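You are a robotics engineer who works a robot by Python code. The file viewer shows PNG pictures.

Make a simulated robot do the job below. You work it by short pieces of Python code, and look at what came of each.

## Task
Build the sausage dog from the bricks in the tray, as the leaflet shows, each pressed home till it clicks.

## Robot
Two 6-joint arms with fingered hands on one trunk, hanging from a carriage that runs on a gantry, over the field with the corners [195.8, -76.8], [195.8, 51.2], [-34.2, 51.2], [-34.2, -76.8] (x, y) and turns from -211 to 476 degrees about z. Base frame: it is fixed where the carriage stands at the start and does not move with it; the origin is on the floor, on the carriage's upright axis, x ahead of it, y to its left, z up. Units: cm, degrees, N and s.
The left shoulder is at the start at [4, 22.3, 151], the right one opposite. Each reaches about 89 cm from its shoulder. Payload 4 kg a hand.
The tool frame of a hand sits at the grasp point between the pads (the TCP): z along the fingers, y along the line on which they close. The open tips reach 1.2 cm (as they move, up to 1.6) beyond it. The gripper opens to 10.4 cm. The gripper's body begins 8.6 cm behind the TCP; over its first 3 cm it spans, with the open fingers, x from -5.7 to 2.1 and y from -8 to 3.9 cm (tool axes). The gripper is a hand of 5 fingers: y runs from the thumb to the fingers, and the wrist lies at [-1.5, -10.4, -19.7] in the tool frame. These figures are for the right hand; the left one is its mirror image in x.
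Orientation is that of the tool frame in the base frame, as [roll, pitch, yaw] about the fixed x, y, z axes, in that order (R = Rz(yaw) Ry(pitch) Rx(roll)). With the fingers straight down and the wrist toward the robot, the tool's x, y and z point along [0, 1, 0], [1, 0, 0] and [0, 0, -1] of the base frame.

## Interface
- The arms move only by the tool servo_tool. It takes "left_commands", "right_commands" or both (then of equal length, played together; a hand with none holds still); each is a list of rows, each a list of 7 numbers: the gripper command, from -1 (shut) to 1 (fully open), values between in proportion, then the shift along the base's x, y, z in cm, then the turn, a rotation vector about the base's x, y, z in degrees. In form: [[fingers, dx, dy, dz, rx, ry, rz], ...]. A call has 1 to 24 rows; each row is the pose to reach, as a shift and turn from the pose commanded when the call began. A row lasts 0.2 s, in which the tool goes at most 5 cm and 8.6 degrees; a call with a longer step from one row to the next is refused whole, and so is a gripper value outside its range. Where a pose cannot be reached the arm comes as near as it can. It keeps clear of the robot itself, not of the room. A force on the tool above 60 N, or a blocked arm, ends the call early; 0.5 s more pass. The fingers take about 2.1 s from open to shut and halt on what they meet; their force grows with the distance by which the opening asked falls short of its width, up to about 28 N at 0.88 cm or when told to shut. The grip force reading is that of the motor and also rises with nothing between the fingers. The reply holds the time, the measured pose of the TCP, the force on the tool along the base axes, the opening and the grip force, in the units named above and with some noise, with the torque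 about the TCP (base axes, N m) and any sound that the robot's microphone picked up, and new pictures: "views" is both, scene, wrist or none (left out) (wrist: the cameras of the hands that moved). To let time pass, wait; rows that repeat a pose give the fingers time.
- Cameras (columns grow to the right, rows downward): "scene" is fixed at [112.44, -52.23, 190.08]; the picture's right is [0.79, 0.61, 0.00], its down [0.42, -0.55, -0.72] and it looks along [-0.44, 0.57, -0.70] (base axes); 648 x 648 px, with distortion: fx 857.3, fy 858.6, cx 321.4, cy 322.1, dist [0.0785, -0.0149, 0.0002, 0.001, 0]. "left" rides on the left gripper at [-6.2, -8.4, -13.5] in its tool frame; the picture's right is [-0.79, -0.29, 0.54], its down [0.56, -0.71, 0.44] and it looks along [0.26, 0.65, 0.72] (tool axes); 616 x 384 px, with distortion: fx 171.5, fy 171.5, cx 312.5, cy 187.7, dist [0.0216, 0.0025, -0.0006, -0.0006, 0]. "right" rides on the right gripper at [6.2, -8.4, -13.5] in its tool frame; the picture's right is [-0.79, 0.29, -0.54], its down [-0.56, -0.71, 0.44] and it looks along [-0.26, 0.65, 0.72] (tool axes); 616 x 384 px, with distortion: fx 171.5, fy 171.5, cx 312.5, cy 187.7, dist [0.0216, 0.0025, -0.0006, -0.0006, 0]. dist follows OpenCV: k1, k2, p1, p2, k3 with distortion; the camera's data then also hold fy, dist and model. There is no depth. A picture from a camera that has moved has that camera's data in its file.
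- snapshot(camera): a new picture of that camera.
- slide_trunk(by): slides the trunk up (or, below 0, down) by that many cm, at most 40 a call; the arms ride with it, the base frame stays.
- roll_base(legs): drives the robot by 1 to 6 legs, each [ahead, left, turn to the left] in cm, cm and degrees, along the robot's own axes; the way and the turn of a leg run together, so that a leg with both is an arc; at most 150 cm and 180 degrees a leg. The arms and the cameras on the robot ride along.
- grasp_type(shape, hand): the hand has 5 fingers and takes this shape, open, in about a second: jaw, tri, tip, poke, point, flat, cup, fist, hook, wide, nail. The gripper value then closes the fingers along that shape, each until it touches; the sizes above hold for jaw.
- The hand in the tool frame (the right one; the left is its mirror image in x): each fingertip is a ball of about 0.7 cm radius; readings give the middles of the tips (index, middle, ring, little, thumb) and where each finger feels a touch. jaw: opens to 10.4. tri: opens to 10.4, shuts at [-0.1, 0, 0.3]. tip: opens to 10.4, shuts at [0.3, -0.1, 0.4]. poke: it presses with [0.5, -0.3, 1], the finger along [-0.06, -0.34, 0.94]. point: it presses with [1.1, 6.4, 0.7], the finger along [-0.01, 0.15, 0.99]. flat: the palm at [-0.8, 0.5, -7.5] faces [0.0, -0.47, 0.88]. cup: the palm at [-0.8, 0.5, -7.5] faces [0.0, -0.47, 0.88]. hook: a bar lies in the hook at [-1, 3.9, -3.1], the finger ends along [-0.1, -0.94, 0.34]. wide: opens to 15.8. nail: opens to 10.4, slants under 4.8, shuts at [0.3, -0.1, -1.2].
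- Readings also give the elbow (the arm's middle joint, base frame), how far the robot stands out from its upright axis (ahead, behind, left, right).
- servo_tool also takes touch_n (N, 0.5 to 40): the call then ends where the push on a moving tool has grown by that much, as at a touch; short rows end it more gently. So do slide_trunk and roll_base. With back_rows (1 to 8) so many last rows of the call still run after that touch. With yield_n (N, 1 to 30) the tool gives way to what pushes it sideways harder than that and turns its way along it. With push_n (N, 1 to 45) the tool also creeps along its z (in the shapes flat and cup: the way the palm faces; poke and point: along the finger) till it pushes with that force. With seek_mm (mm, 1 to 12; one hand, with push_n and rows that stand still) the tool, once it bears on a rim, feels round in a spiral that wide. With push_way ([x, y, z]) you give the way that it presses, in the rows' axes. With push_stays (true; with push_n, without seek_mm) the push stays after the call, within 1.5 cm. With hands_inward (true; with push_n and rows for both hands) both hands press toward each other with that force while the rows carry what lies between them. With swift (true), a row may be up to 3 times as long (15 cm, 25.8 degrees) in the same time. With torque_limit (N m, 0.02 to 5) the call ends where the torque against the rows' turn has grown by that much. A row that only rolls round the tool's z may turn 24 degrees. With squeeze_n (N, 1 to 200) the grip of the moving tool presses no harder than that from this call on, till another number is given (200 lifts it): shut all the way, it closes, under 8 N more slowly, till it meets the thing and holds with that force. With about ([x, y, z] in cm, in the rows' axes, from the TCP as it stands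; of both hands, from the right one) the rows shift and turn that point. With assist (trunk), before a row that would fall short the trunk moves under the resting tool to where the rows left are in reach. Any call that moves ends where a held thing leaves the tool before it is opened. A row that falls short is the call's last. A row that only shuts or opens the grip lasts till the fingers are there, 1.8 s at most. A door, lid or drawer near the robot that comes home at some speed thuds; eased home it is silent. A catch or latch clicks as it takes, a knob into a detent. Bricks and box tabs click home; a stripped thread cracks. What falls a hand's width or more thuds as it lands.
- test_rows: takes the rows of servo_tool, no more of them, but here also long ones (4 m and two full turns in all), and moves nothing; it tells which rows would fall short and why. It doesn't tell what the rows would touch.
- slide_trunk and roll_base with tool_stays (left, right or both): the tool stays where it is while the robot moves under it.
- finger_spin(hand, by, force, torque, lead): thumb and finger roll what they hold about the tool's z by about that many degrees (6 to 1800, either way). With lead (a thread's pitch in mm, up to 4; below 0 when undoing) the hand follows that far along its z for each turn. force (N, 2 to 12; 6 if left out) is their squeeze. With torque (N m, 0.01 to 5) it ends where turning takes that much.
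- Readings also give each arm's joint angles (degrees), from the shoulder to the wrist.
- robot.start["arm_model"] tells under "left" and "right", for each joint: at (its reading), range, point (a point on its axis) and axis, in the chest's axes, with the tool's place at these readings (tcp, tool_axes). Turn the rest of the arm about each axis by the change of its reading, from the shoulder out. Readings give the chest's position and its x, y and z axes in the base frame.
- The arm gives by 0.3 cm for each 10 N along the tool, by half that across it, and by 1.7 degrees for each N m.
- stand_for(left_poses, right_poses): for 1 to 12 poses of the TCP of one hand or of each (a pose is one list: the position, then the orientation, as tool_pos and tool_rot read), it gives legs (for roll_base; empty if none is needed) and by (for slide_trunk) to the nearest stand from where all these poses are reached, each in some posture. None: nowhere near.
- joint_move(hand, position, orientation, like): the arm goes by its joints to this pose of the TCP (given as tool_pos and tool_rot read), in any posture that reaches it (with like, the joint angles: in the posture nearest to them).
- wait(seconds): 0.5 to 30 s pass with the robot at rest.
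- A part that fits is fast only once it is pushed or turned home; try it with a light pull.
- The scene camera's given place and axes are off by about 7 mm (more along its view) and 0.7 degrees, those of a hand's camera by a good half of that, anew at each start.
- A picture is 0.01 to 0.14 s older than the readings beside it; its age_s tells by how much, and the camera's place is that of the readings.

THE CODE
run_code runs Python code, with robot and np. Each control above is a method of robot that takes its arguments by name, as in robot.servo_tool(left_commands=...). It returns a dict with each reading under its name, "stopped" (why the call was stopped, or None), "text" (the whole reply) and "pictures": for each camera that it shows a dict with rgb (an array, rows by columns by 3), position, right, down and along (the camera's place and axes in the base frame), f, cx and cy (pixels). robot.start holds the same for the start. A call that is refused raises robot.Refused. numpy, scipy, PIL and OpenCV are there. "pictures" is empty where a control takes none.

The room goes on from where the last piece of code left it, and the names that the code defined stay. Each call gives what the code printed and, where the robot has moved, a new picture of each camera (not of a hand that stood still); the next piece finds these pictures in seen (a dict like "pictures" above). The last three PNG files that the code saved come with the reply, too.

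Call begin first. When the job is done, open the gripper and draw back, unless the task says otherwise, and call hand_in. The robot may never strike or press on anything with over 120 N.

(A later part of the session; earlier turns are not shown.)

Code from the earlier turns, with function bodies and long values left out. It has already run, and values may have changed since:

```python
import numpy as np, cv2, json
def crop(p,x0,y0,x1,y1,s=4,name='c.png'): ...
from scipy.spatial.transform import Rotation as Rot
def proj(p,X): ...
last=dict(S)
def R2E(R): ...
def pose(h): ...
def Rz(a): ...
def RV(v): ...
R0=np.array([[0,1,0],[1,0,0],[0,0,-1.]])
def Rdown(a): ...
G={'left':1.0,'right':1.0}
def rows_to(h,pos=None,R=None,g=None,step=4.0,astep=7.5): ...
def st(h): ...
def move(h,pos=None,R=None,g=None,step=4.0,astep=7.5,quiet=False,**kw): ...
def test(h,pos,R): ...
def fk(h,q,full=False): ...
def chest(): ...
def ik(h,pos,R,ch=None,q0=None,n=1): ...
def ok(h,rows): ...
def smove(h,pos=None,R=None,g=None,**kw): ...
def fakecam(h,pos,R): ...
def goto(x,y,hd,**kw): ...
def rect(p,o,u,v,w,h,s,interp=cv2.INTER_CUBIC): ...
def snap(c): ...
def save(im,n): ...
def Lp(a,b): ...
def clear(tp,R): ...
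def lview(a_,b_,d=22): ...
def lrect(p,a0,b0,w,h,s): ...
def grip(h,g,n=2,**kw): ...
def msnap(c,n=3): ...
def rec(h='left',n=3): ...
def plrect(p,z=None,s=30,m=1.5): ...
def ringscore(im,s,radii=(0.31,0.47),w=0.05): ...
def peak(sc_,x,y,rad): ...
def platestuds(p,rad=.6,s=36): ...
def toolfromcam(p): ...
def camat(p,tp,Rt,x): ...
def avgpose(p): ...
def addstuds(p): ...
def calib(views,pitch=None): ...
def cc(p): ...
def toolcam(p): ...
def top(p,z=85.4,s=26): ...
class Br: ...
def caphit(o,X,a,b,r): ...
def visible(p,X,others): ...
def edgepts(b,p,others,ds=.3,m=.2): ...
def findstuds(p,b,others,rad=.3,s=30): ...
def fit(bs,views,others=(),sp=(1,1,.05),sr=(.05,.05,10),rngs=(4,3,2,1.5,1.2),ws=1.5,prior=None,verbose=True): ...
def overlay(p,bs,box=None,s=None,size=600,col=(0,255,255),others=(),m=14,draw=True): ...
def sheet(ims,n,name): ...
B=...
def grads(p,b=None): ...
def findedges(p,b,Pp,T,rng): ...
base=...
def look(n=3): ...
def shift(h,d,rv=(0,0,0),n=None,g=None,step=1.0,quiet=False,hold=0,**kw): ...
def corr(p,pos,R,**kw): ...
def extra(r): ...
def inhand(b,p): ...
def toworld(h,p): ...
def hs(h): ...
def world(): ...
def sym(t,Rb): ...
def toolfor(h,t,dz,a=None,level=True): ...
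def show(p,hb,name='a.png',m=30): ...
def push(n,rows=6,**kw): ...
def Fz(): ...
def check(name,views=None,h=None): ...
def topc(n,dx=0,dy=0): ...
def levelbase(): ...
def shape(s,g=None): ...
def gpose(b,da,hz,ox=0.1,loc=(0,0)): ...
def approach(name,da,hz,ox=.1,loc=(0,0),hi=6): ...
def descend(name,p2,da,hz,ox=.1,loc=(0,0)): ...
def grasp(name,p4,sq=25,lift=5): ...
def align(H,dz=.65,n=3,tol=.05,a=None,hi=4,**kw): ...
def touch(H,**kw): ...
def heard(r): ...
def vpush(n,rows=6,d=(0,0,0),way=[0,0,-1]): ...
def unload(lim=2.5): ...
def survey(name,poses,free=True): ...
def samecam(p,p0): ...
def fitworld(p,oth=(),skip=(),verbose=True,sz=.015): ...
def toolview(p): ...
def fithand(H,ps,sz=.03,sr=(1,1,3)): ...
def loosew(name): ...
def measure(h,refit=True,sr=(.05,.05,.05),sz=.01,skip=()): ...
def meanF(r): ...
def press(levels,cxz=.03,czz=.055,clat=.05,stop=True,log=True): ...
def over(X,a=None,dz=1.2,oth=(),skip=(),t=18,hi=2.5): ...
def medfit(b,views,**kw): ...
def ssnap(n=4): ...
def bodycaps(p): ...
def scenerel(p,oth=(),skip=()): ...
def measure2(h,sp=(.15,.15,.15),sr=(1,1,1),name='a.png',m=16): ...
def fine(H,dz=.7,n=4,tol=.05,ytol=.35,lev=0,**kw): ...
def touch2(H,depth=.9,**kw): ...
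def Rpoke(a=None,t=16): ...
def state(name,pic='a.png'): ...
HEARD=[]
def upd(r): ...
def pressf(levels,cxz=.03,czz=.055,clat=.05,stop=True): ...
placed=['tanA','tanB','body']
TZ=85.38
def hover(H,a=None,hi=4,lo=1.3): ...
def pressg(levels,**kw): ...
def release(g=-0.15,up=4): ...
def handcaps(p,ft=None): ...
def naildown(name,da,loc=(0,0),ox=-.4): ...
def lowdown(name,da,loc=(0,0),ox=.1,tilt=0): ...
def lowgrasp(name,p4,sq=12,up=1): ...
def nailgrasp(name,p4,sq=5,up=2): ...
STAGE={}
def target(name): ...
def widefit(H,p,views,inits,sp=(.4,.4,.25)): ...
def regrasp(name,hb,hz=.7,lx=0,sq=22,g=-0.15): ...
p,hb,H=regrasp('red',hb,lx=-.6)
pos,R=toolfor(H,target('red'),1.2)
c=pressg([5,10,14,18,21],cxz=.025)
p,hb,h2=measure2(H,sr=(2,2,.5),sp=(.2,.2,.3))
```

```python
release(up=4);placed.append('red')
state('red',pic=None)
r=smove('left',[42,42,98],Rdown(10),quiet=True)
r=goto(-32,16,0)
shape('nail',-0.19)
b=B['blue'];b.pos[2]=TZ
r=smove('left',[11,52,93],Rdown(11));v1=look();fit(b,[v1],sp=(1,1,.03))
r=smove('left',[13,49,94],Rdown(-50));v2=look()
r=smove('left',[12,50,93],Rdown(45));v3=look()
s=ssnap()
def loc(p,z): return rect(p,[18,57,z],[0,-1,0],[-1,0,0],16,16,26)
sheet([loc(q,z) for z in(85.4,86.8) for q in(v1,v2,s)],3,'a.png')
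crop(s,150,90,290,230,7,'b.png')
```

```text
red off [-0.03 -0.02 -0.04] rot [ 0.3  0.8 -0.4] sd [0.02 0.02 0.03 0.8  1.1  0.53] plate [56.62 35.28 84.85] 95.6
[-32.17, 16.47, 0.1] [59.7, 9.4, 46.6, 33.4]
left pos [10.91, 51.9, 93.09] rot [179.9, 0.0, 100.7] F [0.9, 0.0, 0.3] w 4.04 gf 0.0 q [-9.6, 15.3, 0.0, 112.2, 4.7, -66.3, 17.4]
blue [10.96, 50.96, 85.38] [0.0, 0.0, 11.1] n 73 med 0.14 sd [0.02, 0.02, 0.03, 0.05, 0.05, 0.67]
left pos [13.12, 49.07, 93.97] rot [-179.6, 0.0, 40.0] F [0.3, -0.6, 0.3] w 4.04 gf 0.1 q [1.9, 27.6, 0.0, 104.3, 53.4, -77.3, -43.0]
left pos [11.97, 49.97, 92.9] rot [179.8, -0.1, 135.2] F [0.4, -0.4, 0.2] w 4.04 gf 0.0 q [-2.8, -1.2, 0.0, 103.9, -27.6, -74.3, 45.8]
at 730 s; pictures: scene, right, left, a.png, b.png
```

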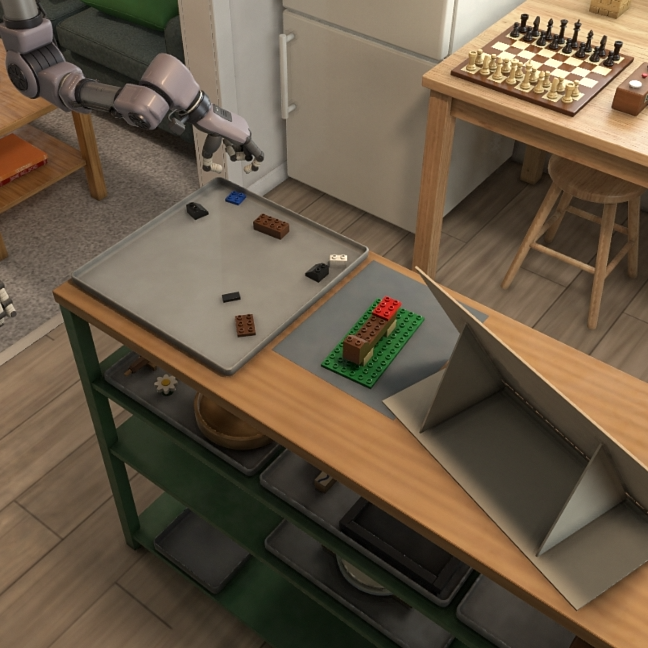

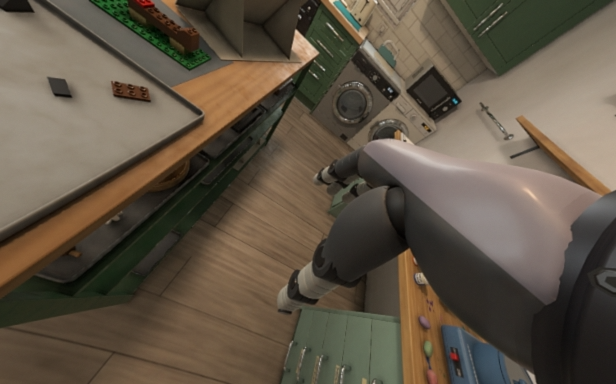

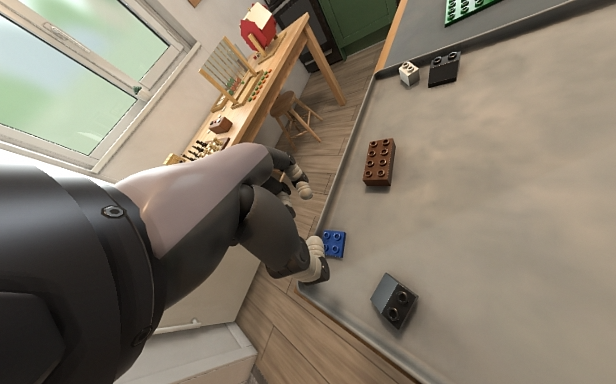

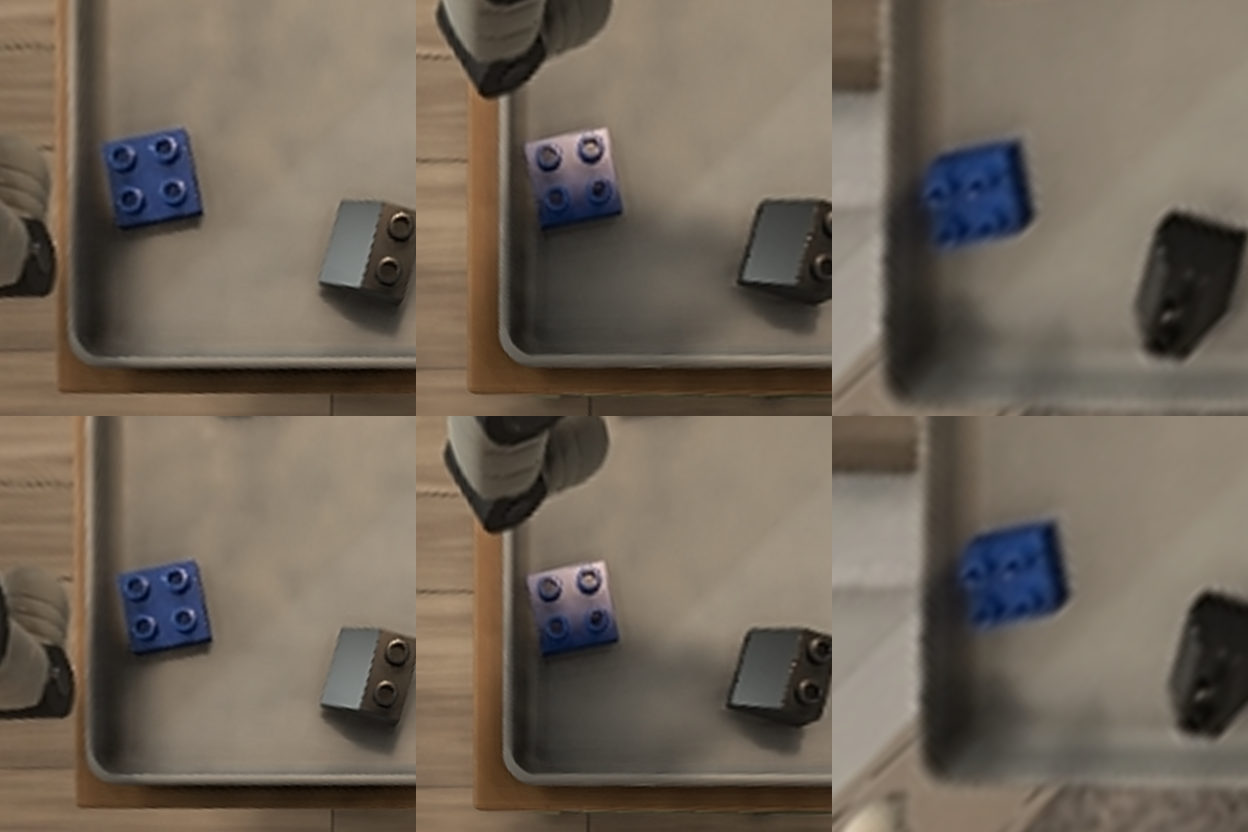

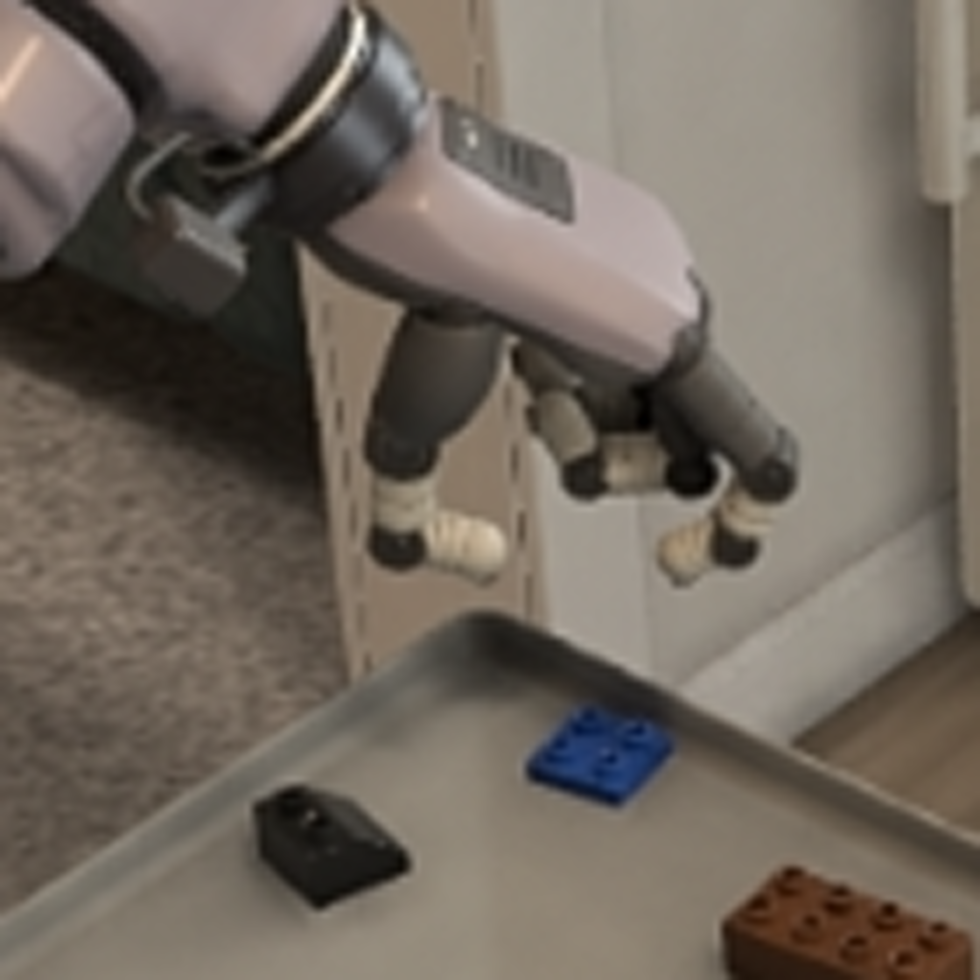

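```python
r=smove('left',gpose(b,0,5,-.1)[0],Rdown(b.yaw()))
p4=naildown('blue',0,ox=-.1)
```

```text
left pos [10.82, 51.03, 90.6] rot [180.0, 0.1, 100.9] F [-0.2, -0.3, -0.2] w 4.04 gf 0.0 q [-9.7, 12.2, 0.0, 108.0, 2.3, -62.0, 16.3]
blue [10.93, 50.97, 85.39] [-0.0, 0.0, 10.9] n 71 med 0.11 sd [0.02, 0.02, 0.05, 0.05, 0.05, 0.68]
blue [11.06, 50.95, 85.38] [-0.0, 0.0, 11.3] n 58 med 0.17 sd [0.02, 0.02, 0.03, 0.05, 0.05, 0.7]
left pos [11.15, 51.06, 84.97] rot [180.0, 0.1, 101.0] F [-0.4, 0.5, 0.0] w 4.07 gf 0.0 q [-8.8, 10.0, 0.0, 97.4, 0.8, -52.3, 15.4]
left_ft_force: [-0.4, 0.5, 0.0] | left_ft_torque: [-0.01, -0.03, 0.01] | left_gripper_width: 4.07 | left_grip_force: 0.0 | left_touch: [[-1.22, 2.29, -0.58], -, -, -, -] | left joints allow a turn about the tool's z of: [180.0, -160.0] | stops so far: 2 | stopped in row 10 (left hand): the force on the tool changed by as much as was asked; the commanded pose now lies on the row's line, as far along as the tool got
blue [10.98, 50.91, 85.38] [-0.0, 0.0, 11.6] n 46 med 0.19 sd [0.02, 0.02, 0.02, 0.05, 0.05, 0.79]
in hand [-0.09, -0.17, -0.4] yaw 0.6 tilt about tool x 0.1 about tool y 0.1 [[-0.72, 2.67, -1.24], [0.99, -0.36, -4.7], [2.59, -0.68, -5.56], [4.26, -0.96, -6.19], [-0.15, -2.94, -1.25]]
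at 739 s; pictures: scene, left, a.png
```

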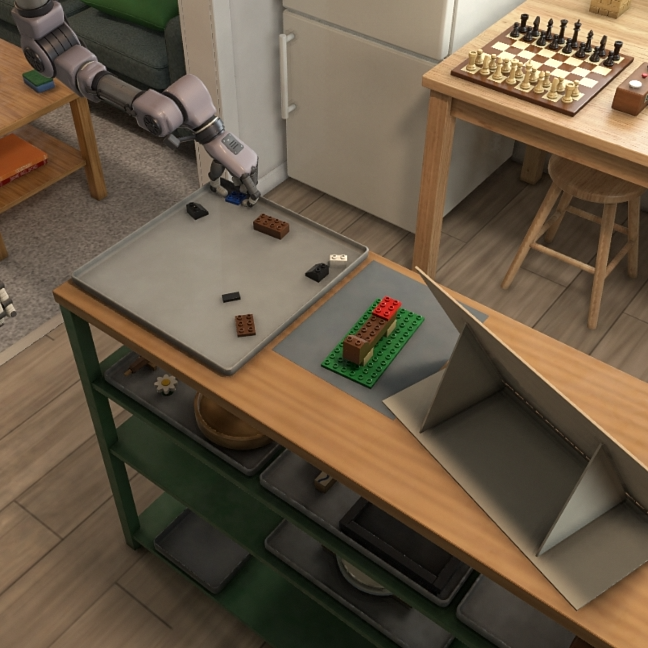

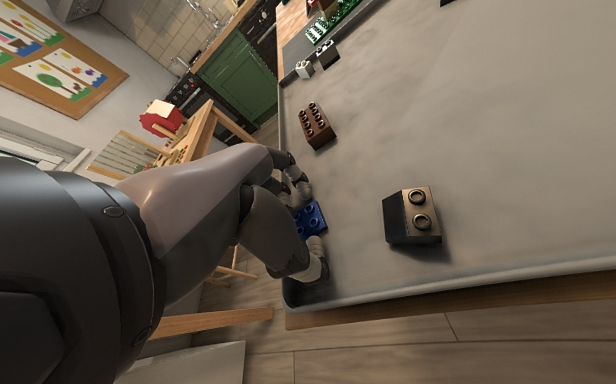

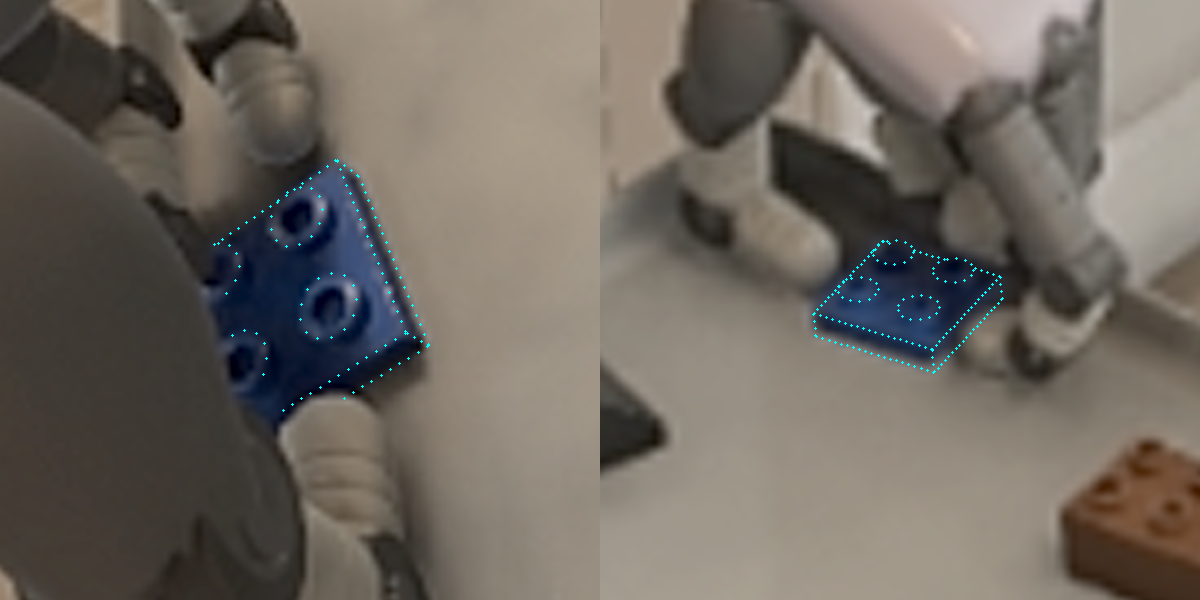

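```python
def nailpick(name,p4,sq=5,up=2.5):
    b=B[name].copy()
    r=upd(robot.servo_tool(left_commands=[[float(G['left']),0,0,0,0,0,0]]*3,push_n=3))
    G['left']=-1;r=upd(robot.servo_tool(left_commands=[[-1,0,0,0,0,0,0]]*4,push_n=3,squeeze_n=sq));print(r.get('left_touch'),r['left_gripper_width'])
    r=shift('left',[0,0,up],step=.8,quiet=True);print(r.get('left_touch'),r['left_gripper_width'],r['left_grip_force'])
    p7=look(2);h=widefit(inhand(b,p4),p7,[p7],[((-.1,-.15,-.15),dy,0,ty) for dy,ty in((-8,0),(-6,10),(-2,0))],sp=(.3,.3,.1))
    sheet([overlay(toolview(p7),h,size=500),overlay(toolview(p7),h,size=500,draw=False)],2,'b.png')
    return h,(not r['stopped']) and r['left_gripper_width']>1.0
H,held=nailpick('blue',p4);print(held)
```

```text
[[-0.77, 1.51, -1.07], None, None, None, [-0.01, -1.72, -0.95]] 2.87
[[-0.28, 1.47, -0.6], None, None, None, [0.38, -1.63, -0.68]] 2.69 4.9
0.59 in hand [0.19, -0.07, -0.16] yaw -5.0 tilt about tool x 0.9 about tool y 15.0
0.67 in hand [0.23, -0.07, -0.16] yaw -5.1 tilt about tool x 2.0 about tool y 18.6
0.59 in hand [0.19, -0.08, -0.16] yaw -4.9 tilt about tool x 0.9 about tool y 15.1
True
at 744 s; pictures: scene, left, b.png
```

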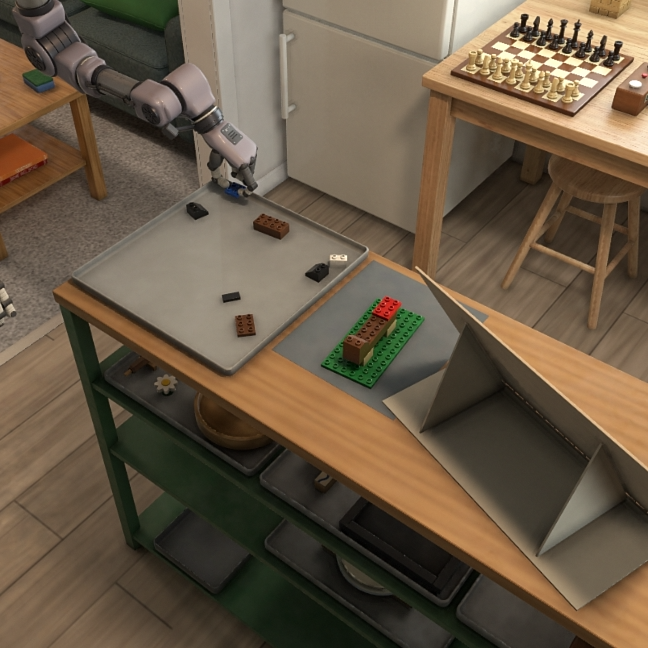

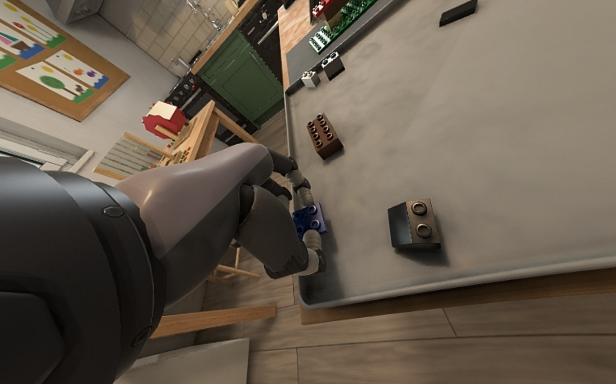

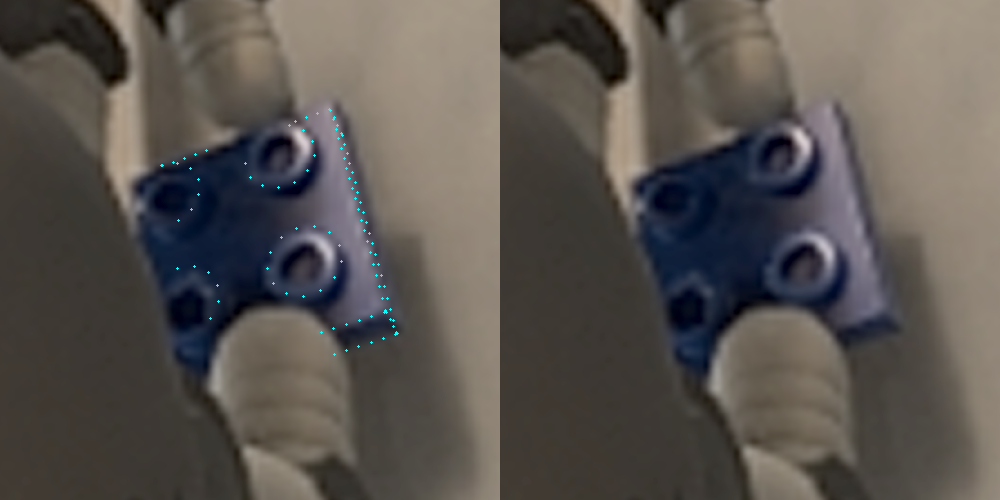

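```python
def nailhover(H,a,z=2.2):
    pos=target(H.name).pos+[0,0,z];r=smove('left',pos+[0,0,1.2],Rdown(a),quiet=True);r=smove('left',pos,Rdown(a),quiet=True);print(r.get('left_touch'),r['left_gripper_width'])
    p=look(2);fitworld(p,[toworld(H,p)]);s=scenerel(p,[toworld(H,p)])
    h=widefit(H,p,[p,s],[((H.pos[0],-.1,-.05),-7,tx,ty) for tx,ty in((0,0),(0,8),(0,16))])
    hb=toworld(h,p);sheet([overlay(p,hb),overlay(s,hb)],2,'a.png');t=target(H.name)
    print('off',(base.R.T@(hb.pos-t.pos)).round(2),Rot.from_matrix(base.R.T@hb.R@sym(t,hb.R).T@base.R).as_rotvec(degrees=True).round(1))
    return p,hb,h
r=smove('left',[14,46,93.8],Rdown(12.5),quiet=True)
r=goto(-3,2,0)
p,hb,H=nailhover(H,12.5)
```

```text
[-3.15, 1.33, -0.2] [59.7, 9.4, 36.3, 33.3]
[[-0.28, 1.47, -0.64], None, None, None, [0.4, -1.61, -0.59]] 2.68
base [56.66, 35.24, 84.84] [0.0, 0.0, 95.9] n 337 med 0.33 sd [0.01, 0.01, 0.01, 0.05, 0.05, 0.08]
0.5 in hand [0.12, 0.03, -0.01] yaw -4.2 tilt about tool x -5.4 about tool y 3.6
0.7 in hand [0.08, 0.01, 0.02] yaw -7.5 tilt about tool x -1.7 about tool y 7.8
0.7 in hand [0.08, 0.01, 0.01] yaw -7.3 tilt about tool x -1.6 about tool y 8.7
off [0.09 0.04 2.25] [-0.7 -8.1 -1. ]
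at 750 s; pictures: scene, right, left, a.png
```

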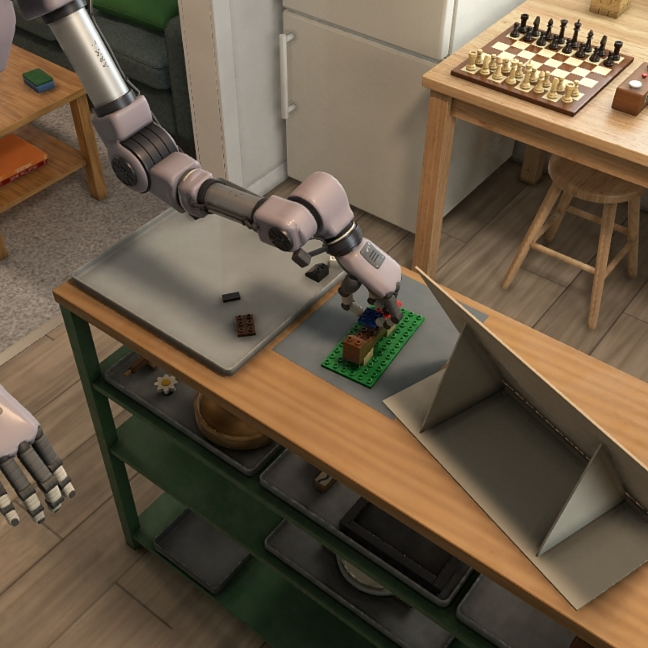

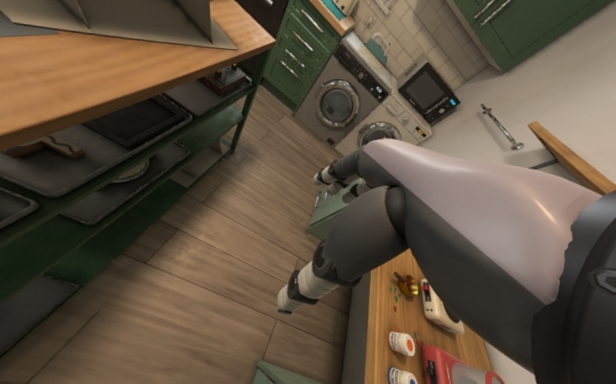

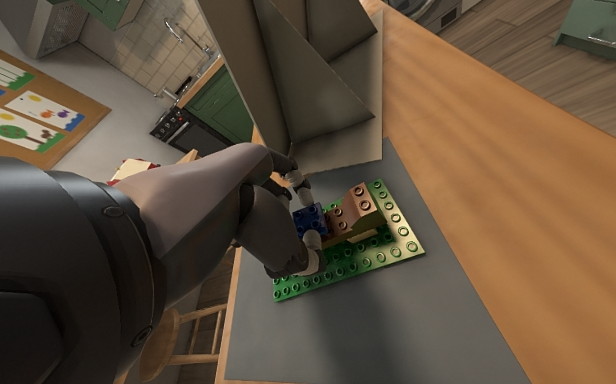

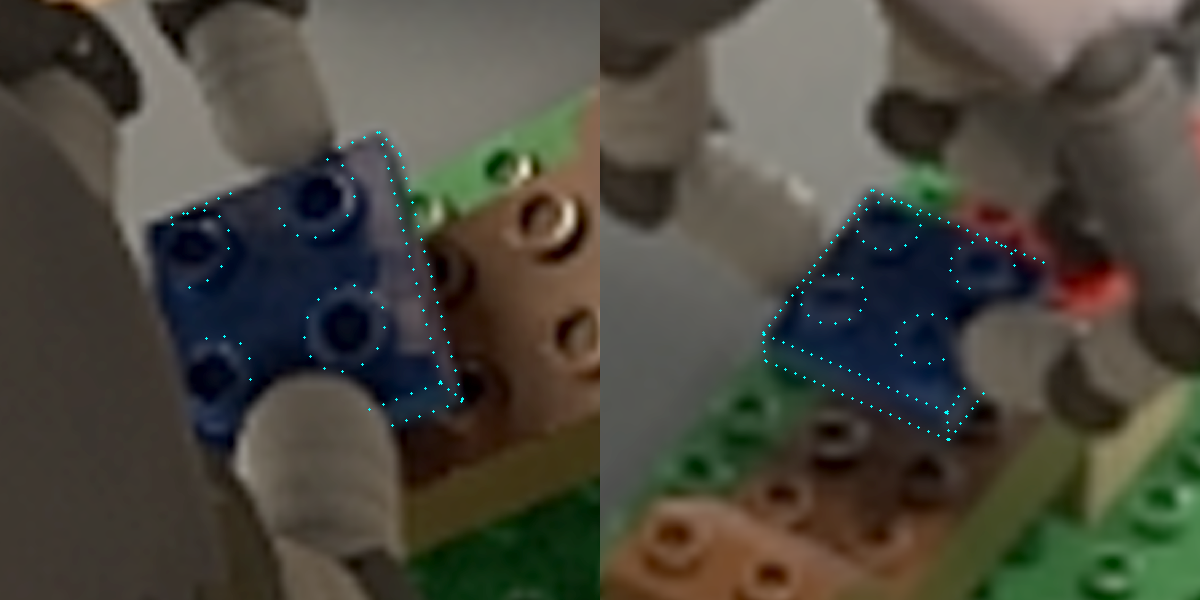

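```python
def nailset(H,p,hb,g=-0.17,up=3):
    t=target(H.name);e=hb.pos+hb.R[:,2]*.3-t.pos-[0,0,.3]
    er=Rot.from_matrix(hb.R@sym(t,hb.R).T).as_rotvec(degrees=True)
    r=shift('left',[-e[0],-e[1],-(e[2]-1.1)],(0,0,-er[2]*.8),step=.8,quiet=True,touch_n=2)
    r=shift('left',[0,0,-1.1],n=8,touch_n=2,quiet=True);print(r.get('left_touch'))
    p,hb,h2=measure2(H,sp=(.3,.3,.3),sr=(10,10,5),name='b.png')
    if np.hypot(*p['e'][:2])>.35 or p['e'][2]>.7: print('NOT RELEASED');return p,hb
    r=grip('left',g,2)
    r=shift('left',[0,0,up],quiet=True)
    return state(H.name)
p,hb=nailset(H,p,hb)
```

```text
[[-0.41, 1.45, -0.68], None, None, None, [0.25, -1.64, -0.74]]
in hand [0.09, -0.02, -0.04] yaw -7.2 tilt about tool x 0.4 about tool y 8.0 | off [ 0.04 -0.02  0.37] rot [ 1.5 -8.   0.7] sd [0.03 0.03 0.04 1.23 1.45 0.73] F [-1.4, 1.0, -0.6] plate [56.53 35.21 84.85] 95.5
blue off [ 0.01 -0.02  0.4 ] rot [ 0.  -6.4 -0.3] sd [0.02 0.02 0.03 1.05 1.16 0.62] plate [56.62 35.16 84.85] 95.7
at 756 s; pictures: scene, left, b.png, a.png
```

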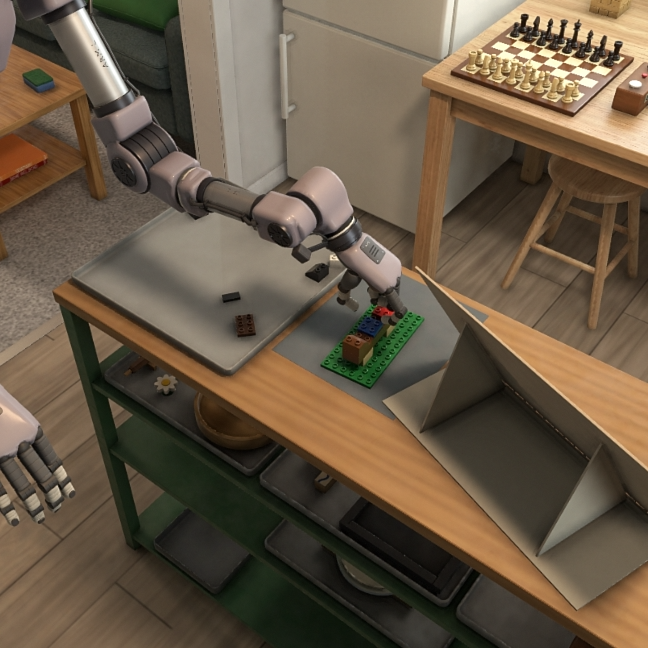

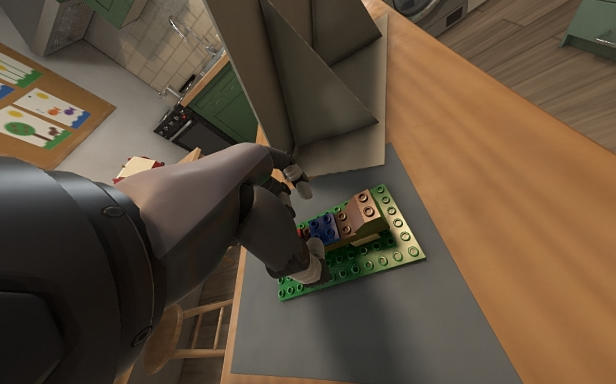

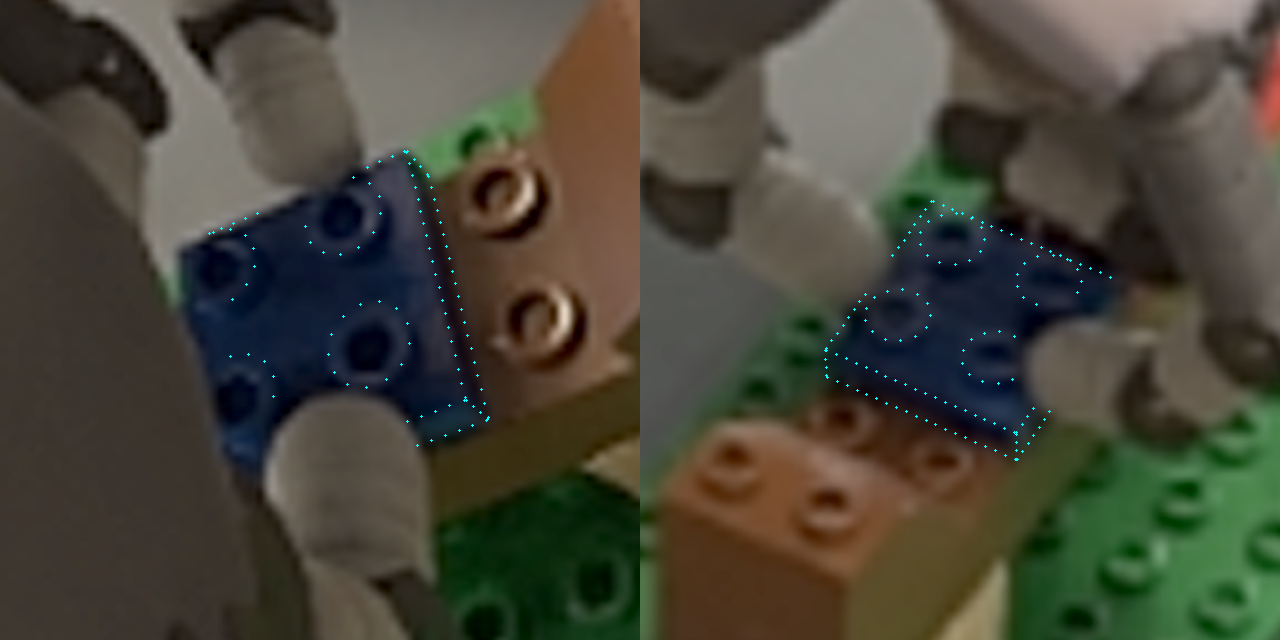

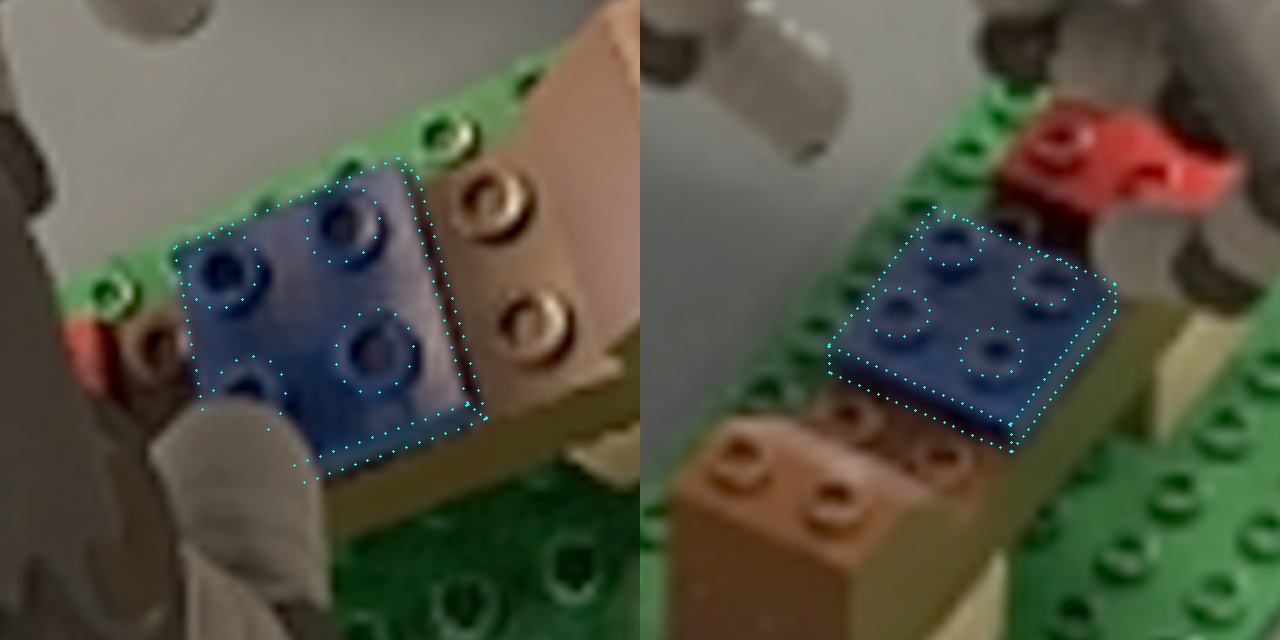

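```python
def Rpoke(a=None,t=17): return Rz(base.yaw()-90 if a is None else a)@RV([0,-t,0])@R0
r=shift('left',[0,0,2],quiet=True);shape('poke')
p=over(topc('blue',.1),oth=[target('blue')],t=17,dz=1.5,hi=1.5)
r=pressf([3,6,9,12,15,18,21],cxz=.018)
print(HEARD)
```

```text
base [56.64, 35.17, 84.87] [0.0, -0.0, 95.5] n 347 med 0.36 sd [0.01, 0.01, 0.01, 0.05, 0.05, 0.08]
left to go [ 0.01 -0.06  0.15]
stopped in row 5 (left hand): the force on the tool changed by as much as was asked; the commanded pose now lies on the row's line, as far along as the tool got []
tip bottom rel [-0.02 -0.16  0.83] [[-0.02, 0.23, 1.08], None, None, None, None]
3 tip [56.92 33.65 91.53] [-0.57, 0.01, 0.33] F [-0.1  0.8  1.6]
6 tip [56.74 33.6  91.26] [-0.5, 0.0, 0.27] F [ 0.3 -0.1 -0.5]
9 tip [56.69 33.79 91.11] [-0.5, 0.0, 0.27] F [-0.   0.2  4.8]
12 tip [56.98 33.75 91.02] [-0.55, 0.09, 0.29] F [0.4 0.3 9.6]
>>> 772.1 heard: click
15 tip [56.26 33.64 90.78] [-0.45, -0.57, 0.05] F [ 3.   0.5 12.2]
[(470.7, 'heard: click'), (553.1, 'heard: click'), (706.5, 'heard: click'), (772.1, 'heard: click')]
at 772 s; pictures: scene, left
```

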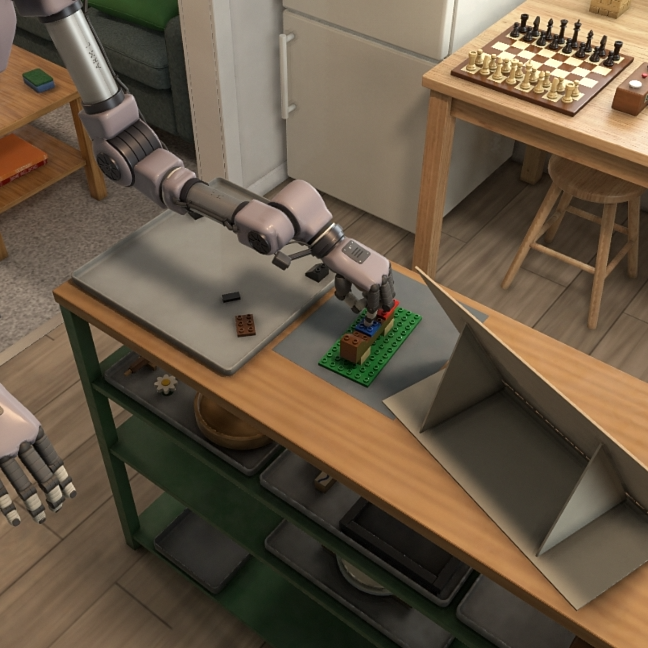

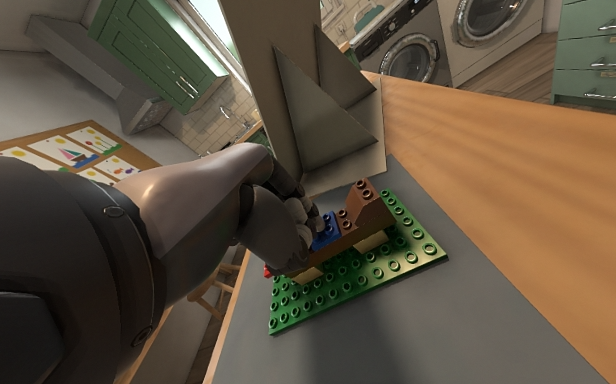

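```python
r=pressf([5,1],cxz=.018,stop=False)
r=shift('left',[0,0,5],quiet=True);placed.append('blue')
r=smove('left',[55,40,97],Rdown(5),quiet=True);shape('tri',-0.12)
state('blue',pic='c.png')
b=B['head'];pos,R=gpose(b,-90,1.55,.1,(-.8,0))
for rx,ry,hd in[(-18,25,0),(-15,32,0),(-15,38,-25)]: print(rx,ry,ik('left',pos,R,(np.array([rx,ry,141.5]),Rz(hd))),ik('left',pos+[0,0,7],R,(np.array([rx,ry,141.5]),Rz(hd))))
r=smove('left',[45,36,98],Rdown(-40),quiet=True)
r=goto(-18,25,0)
p2=approach('head',-90,1.55,loc=(-.8,0))
```

```text
5 tip [55.71 33.59 90.92] [-0.45, -1.05, -0.17] F [ 2.  -0.3  6.1]
1 tip [55.76 33.56 90.83] [-0.54, -0.95, -0.21] F [-0.3  0.1  3.9]
blue off [ 0.06  0.04 -0.04] rot [ 5.2 -0.6  0.7] sd [0.02 0.03 0.04 1.31 1.36 0.82] plate [56.61 35.31 84.83] 97.0
-18 25 (array([  3. ,   9.9,   0. ,  97.3,  46.7, -93.2, -77.2]), 0.0) (array([   3.4,   12.6,    0. ,  109.3,   50.5, -101. ,  -67.5]), 0.0)
-15 32 (array([ -1.8,  -2.3,   0. , 103.5,  34.5, -95.4, -77.8]), 0.0) (array([  -0.6,   -2.7,    0. ,  115.3,   35.5, -106.1,  -70.3]), 0.0)
-15 38 (array([-23.5,  16.8,   0. , 119.2,  44.5, -71.2, -53.5]), 0.0) (array([-24.7,  23.4,   0. , 131.5,  46.4, -76. , -42.3]), 0.0)
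[-18.25, 25.12, 0.2] [59.7, 9.4, 46.8, 33.3]
head [23.18, 47.66, 85.39] [0.0, 0.0, 6.9] n 74 med 0.16 sd [0.03, 0.02, 0.05, 0.05, 0.05, 0.49]
head [23.17, 47.68, 85.39] [0.0, 0.0, 7.5] n 67 med 0.28 sd [0.03, 0.03, 0.05, 0.05, 0.05, 0.58]
at 789 s; pictures: scene, right, left, c.png, a.png
```

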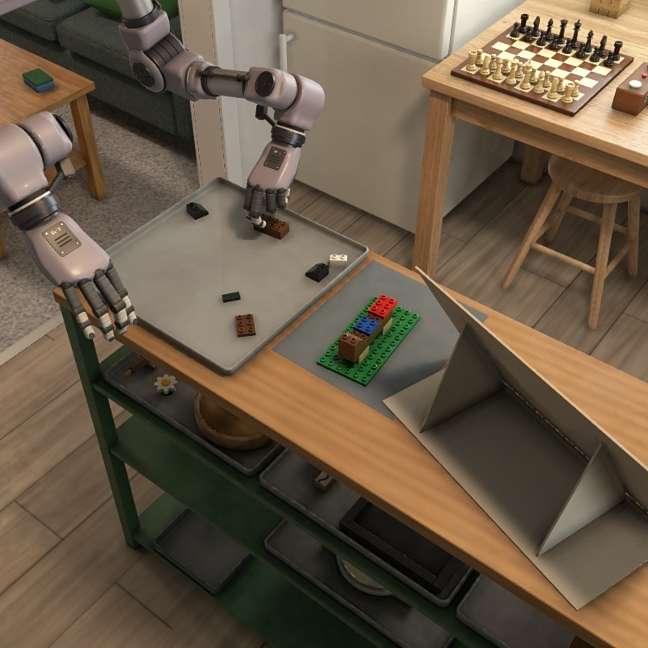

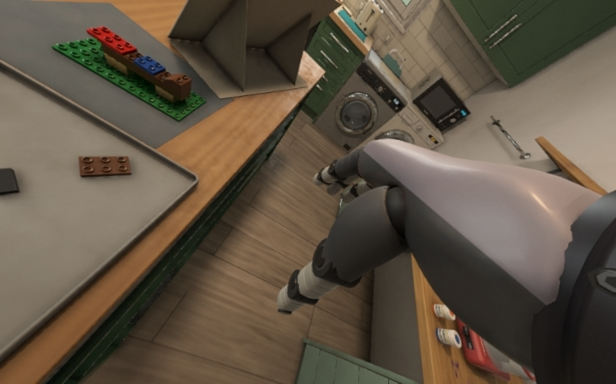

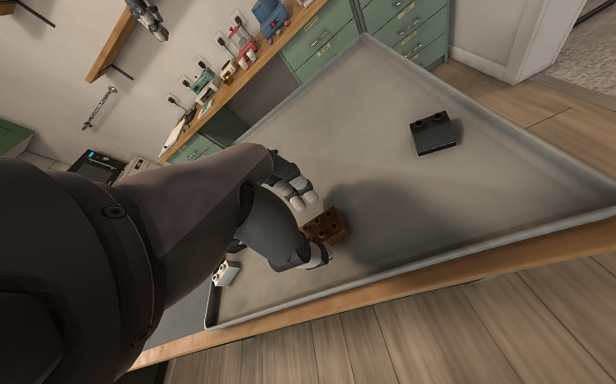

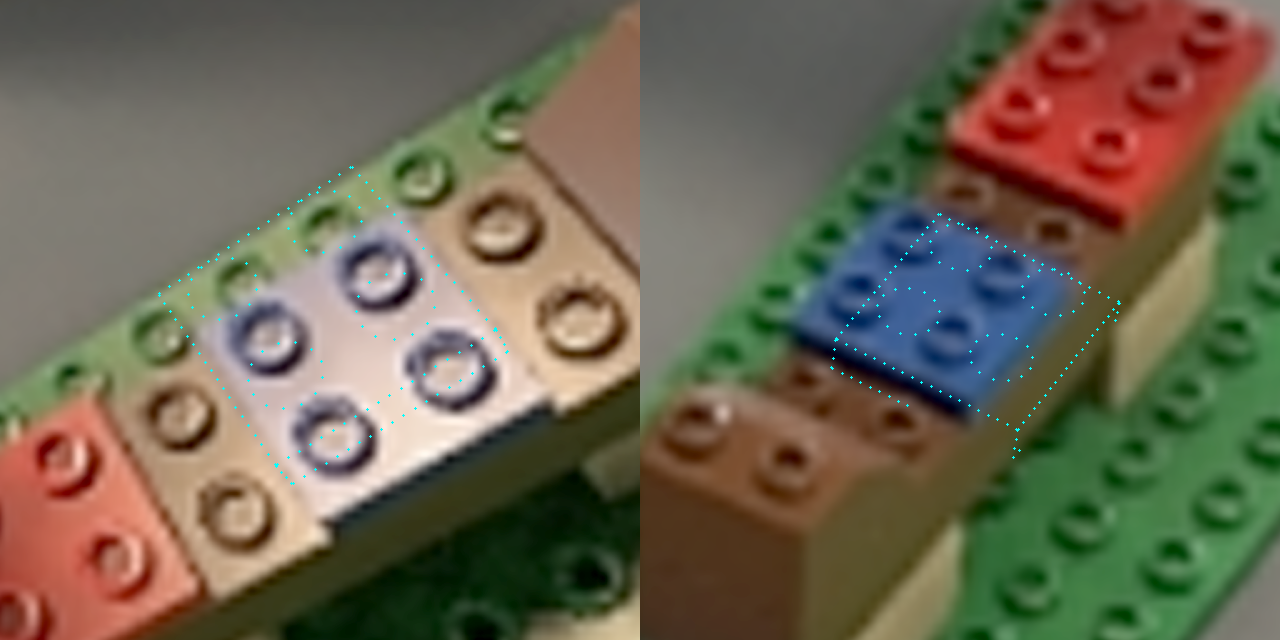

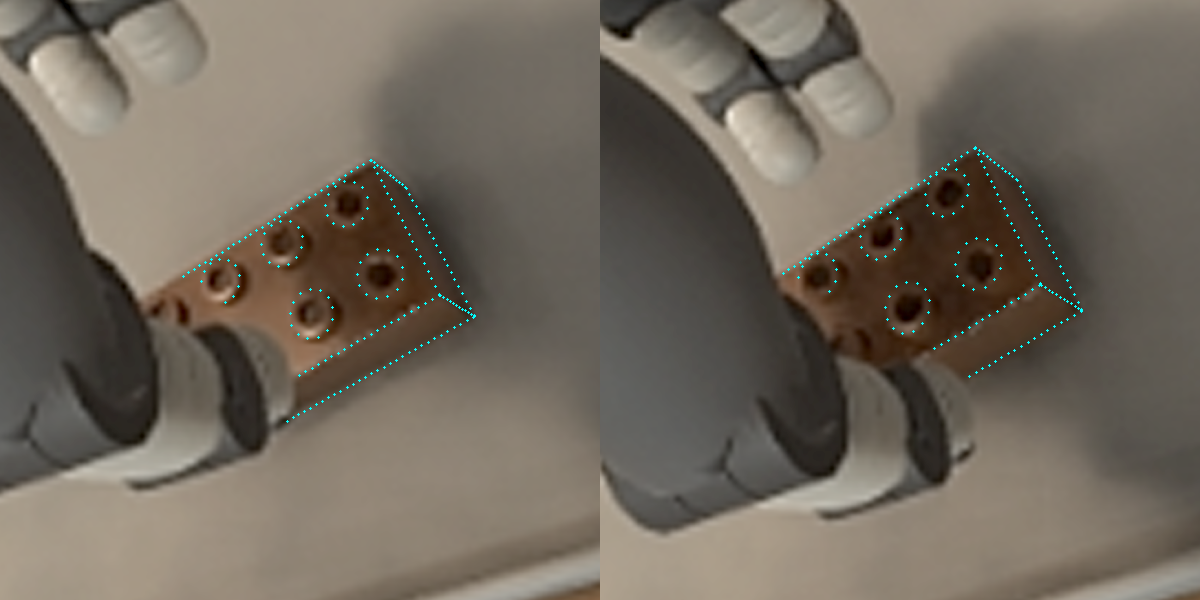

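```python
def score(objs,q,oth=()):
    sc_=0;n=0
    for b_ in objs:
        Pp,T,ID=edgepts(b_,q,[o for o in list(objs)+list(oth) if o is not b_])
        if not len(Pp): continue
        qq,nn,w=findedges(q,b_,Pp,T,1.2);e=((proj(q,b_.W(Pp))-qq)*nn).sum(1);sc_+=(w*np.exp(-e**2/.3)).sum();n+=len(e)
    return sc_/n
def relocate(s=None,oth=(),dxs=(-1.2,-.6,0,.6),dys=(-.5,0,.5)):
    s=s or ssnap();p0,a0=base.pos.copy(),base.yaw();res=[]
    for dx in dxs:
        for dy in dys:
            base.pos=p0+[dx,dy,0];base.R=Rz(a0);levelbase()
            fit(world(),[s],others=list(oth),sp=(.5,.5,.01),sr=(.02,.02,2),rngs=(3,2,1.2),ws=0,verbose=False);res.append((score(world(),s,oth),base.pos.copy(),base.yaw()))
    k=max(res,key=lambda t:t[0]);base.pos=k[1];base.R=Rz(k[2]);print('relocated',round(k[0],2),base,sorted([round(t[0],2) for t in res]));return s
base.R=Rz(95.7);s=relocate();sheet([overlay(s,world(),size=700)],1,'c.png')
p4=descend('head',p2,-90,1.55,loc=(-.8,0))
H=grasp('head',p4)
ps=[look()]
r=shift('left',[0,-3,4],quiet=True);ps.append(look())
H=fithand(H,ps)
```

```text
relocated 0.44 base [55.76, 35.13, 84.83] [0.0, 0.0, 95.6] [np.float64(0.2), np.float64(0.24), np.float64(0.24), np.float64(0.27), np.float64(0.31), np.float64(0.31), np.float64(0.32), np.float64(0.32), np.float64(0.44), np.float64(0.44), np.float64(0.44), np.float64(0.44)]
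head [23.18, 47.67, 85.38] [0.0, 0.0, 7.3] n 64 med 0.24 sd [0.02, 0.03, 0.05, 0.05, 0.05, 0.59]
head [23.2, 47.61, 85.39] [0.0, 0.0, 7.4] n 55 med 0.2 sd [0.03, 0.04, 0.05, 0.05, 0.05, 0.71]
in hand [0.95, 0.05, 1.66] yaw 89.9 tilt about tool x 0.0 about tool y 0.1 
left_ft_force: [0.3, 1.3, 0.4] | left_mean force: [0.16, 0.25, 0.28] | left_ft_torque: [-0.02, -0.01, -0.03] | left_gripper_width: 2.25 | left_grip_force: 25.3 | left_touch: [[-0.65, 1.31, 0.52], [1.01, 1.37, 0.32], -, -, [0.13, -1.8, 0.25]] | left joints allow a turn about the tool's z of: [40.0, -80.0] | stops so far: 2
[[-0.77, 1.69, 0.59], [0.99, 1.85, 0.35], [2.64, -0.76, -5.86], [4.2, -0.97, -6.47], [0.1, -2.23, 0.19]]
head [23.3, 47.76, 85.4] [0.5, -0.1, 4.4] n 48 med 0.2 sd [0.04, 0.05, 0.04, 0.98, 0.79, 0.68]
in hand [1.07, -0.08, 1.66] yaw 87.0 tilt about tool x 0.6 about tool y 0.3
left_ft_force: [0.9, -0.1, -0.5] | left_ft_torque: [-0.02, 0.05, 0.02] | left_gripper_width: 2.02 | left_grip_force: 24.8 | left_touch: [[-0.73, 1.35, 0.44], [1.06, 1.49, 0.32], -, -, [0.02, -1.76, 0.29]] | left joints allow a turn about the tool's z of: [20.0, -80.0] | stops so far: 2
head [23.3, 47.74, 90.34] [0.9, -0.9, 5.8] n 50 med 0.11 sd [0.03, 0.04, 0.04, 0.84, 0.66, 0.63]
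in hand [1.04, -0.12, 1.65] yaw 88.2 tilt about tool x 0.9 about tool y 1.1
in hand [1.04, -0.12, 1.65] yaw 88.3 tilt about tool x 1.0 about tool y 1.1 [0.02 0.03 0.03 0.58 0.46 0.45]
at 800 s; pictures: scene, left, c.png, b.png
```

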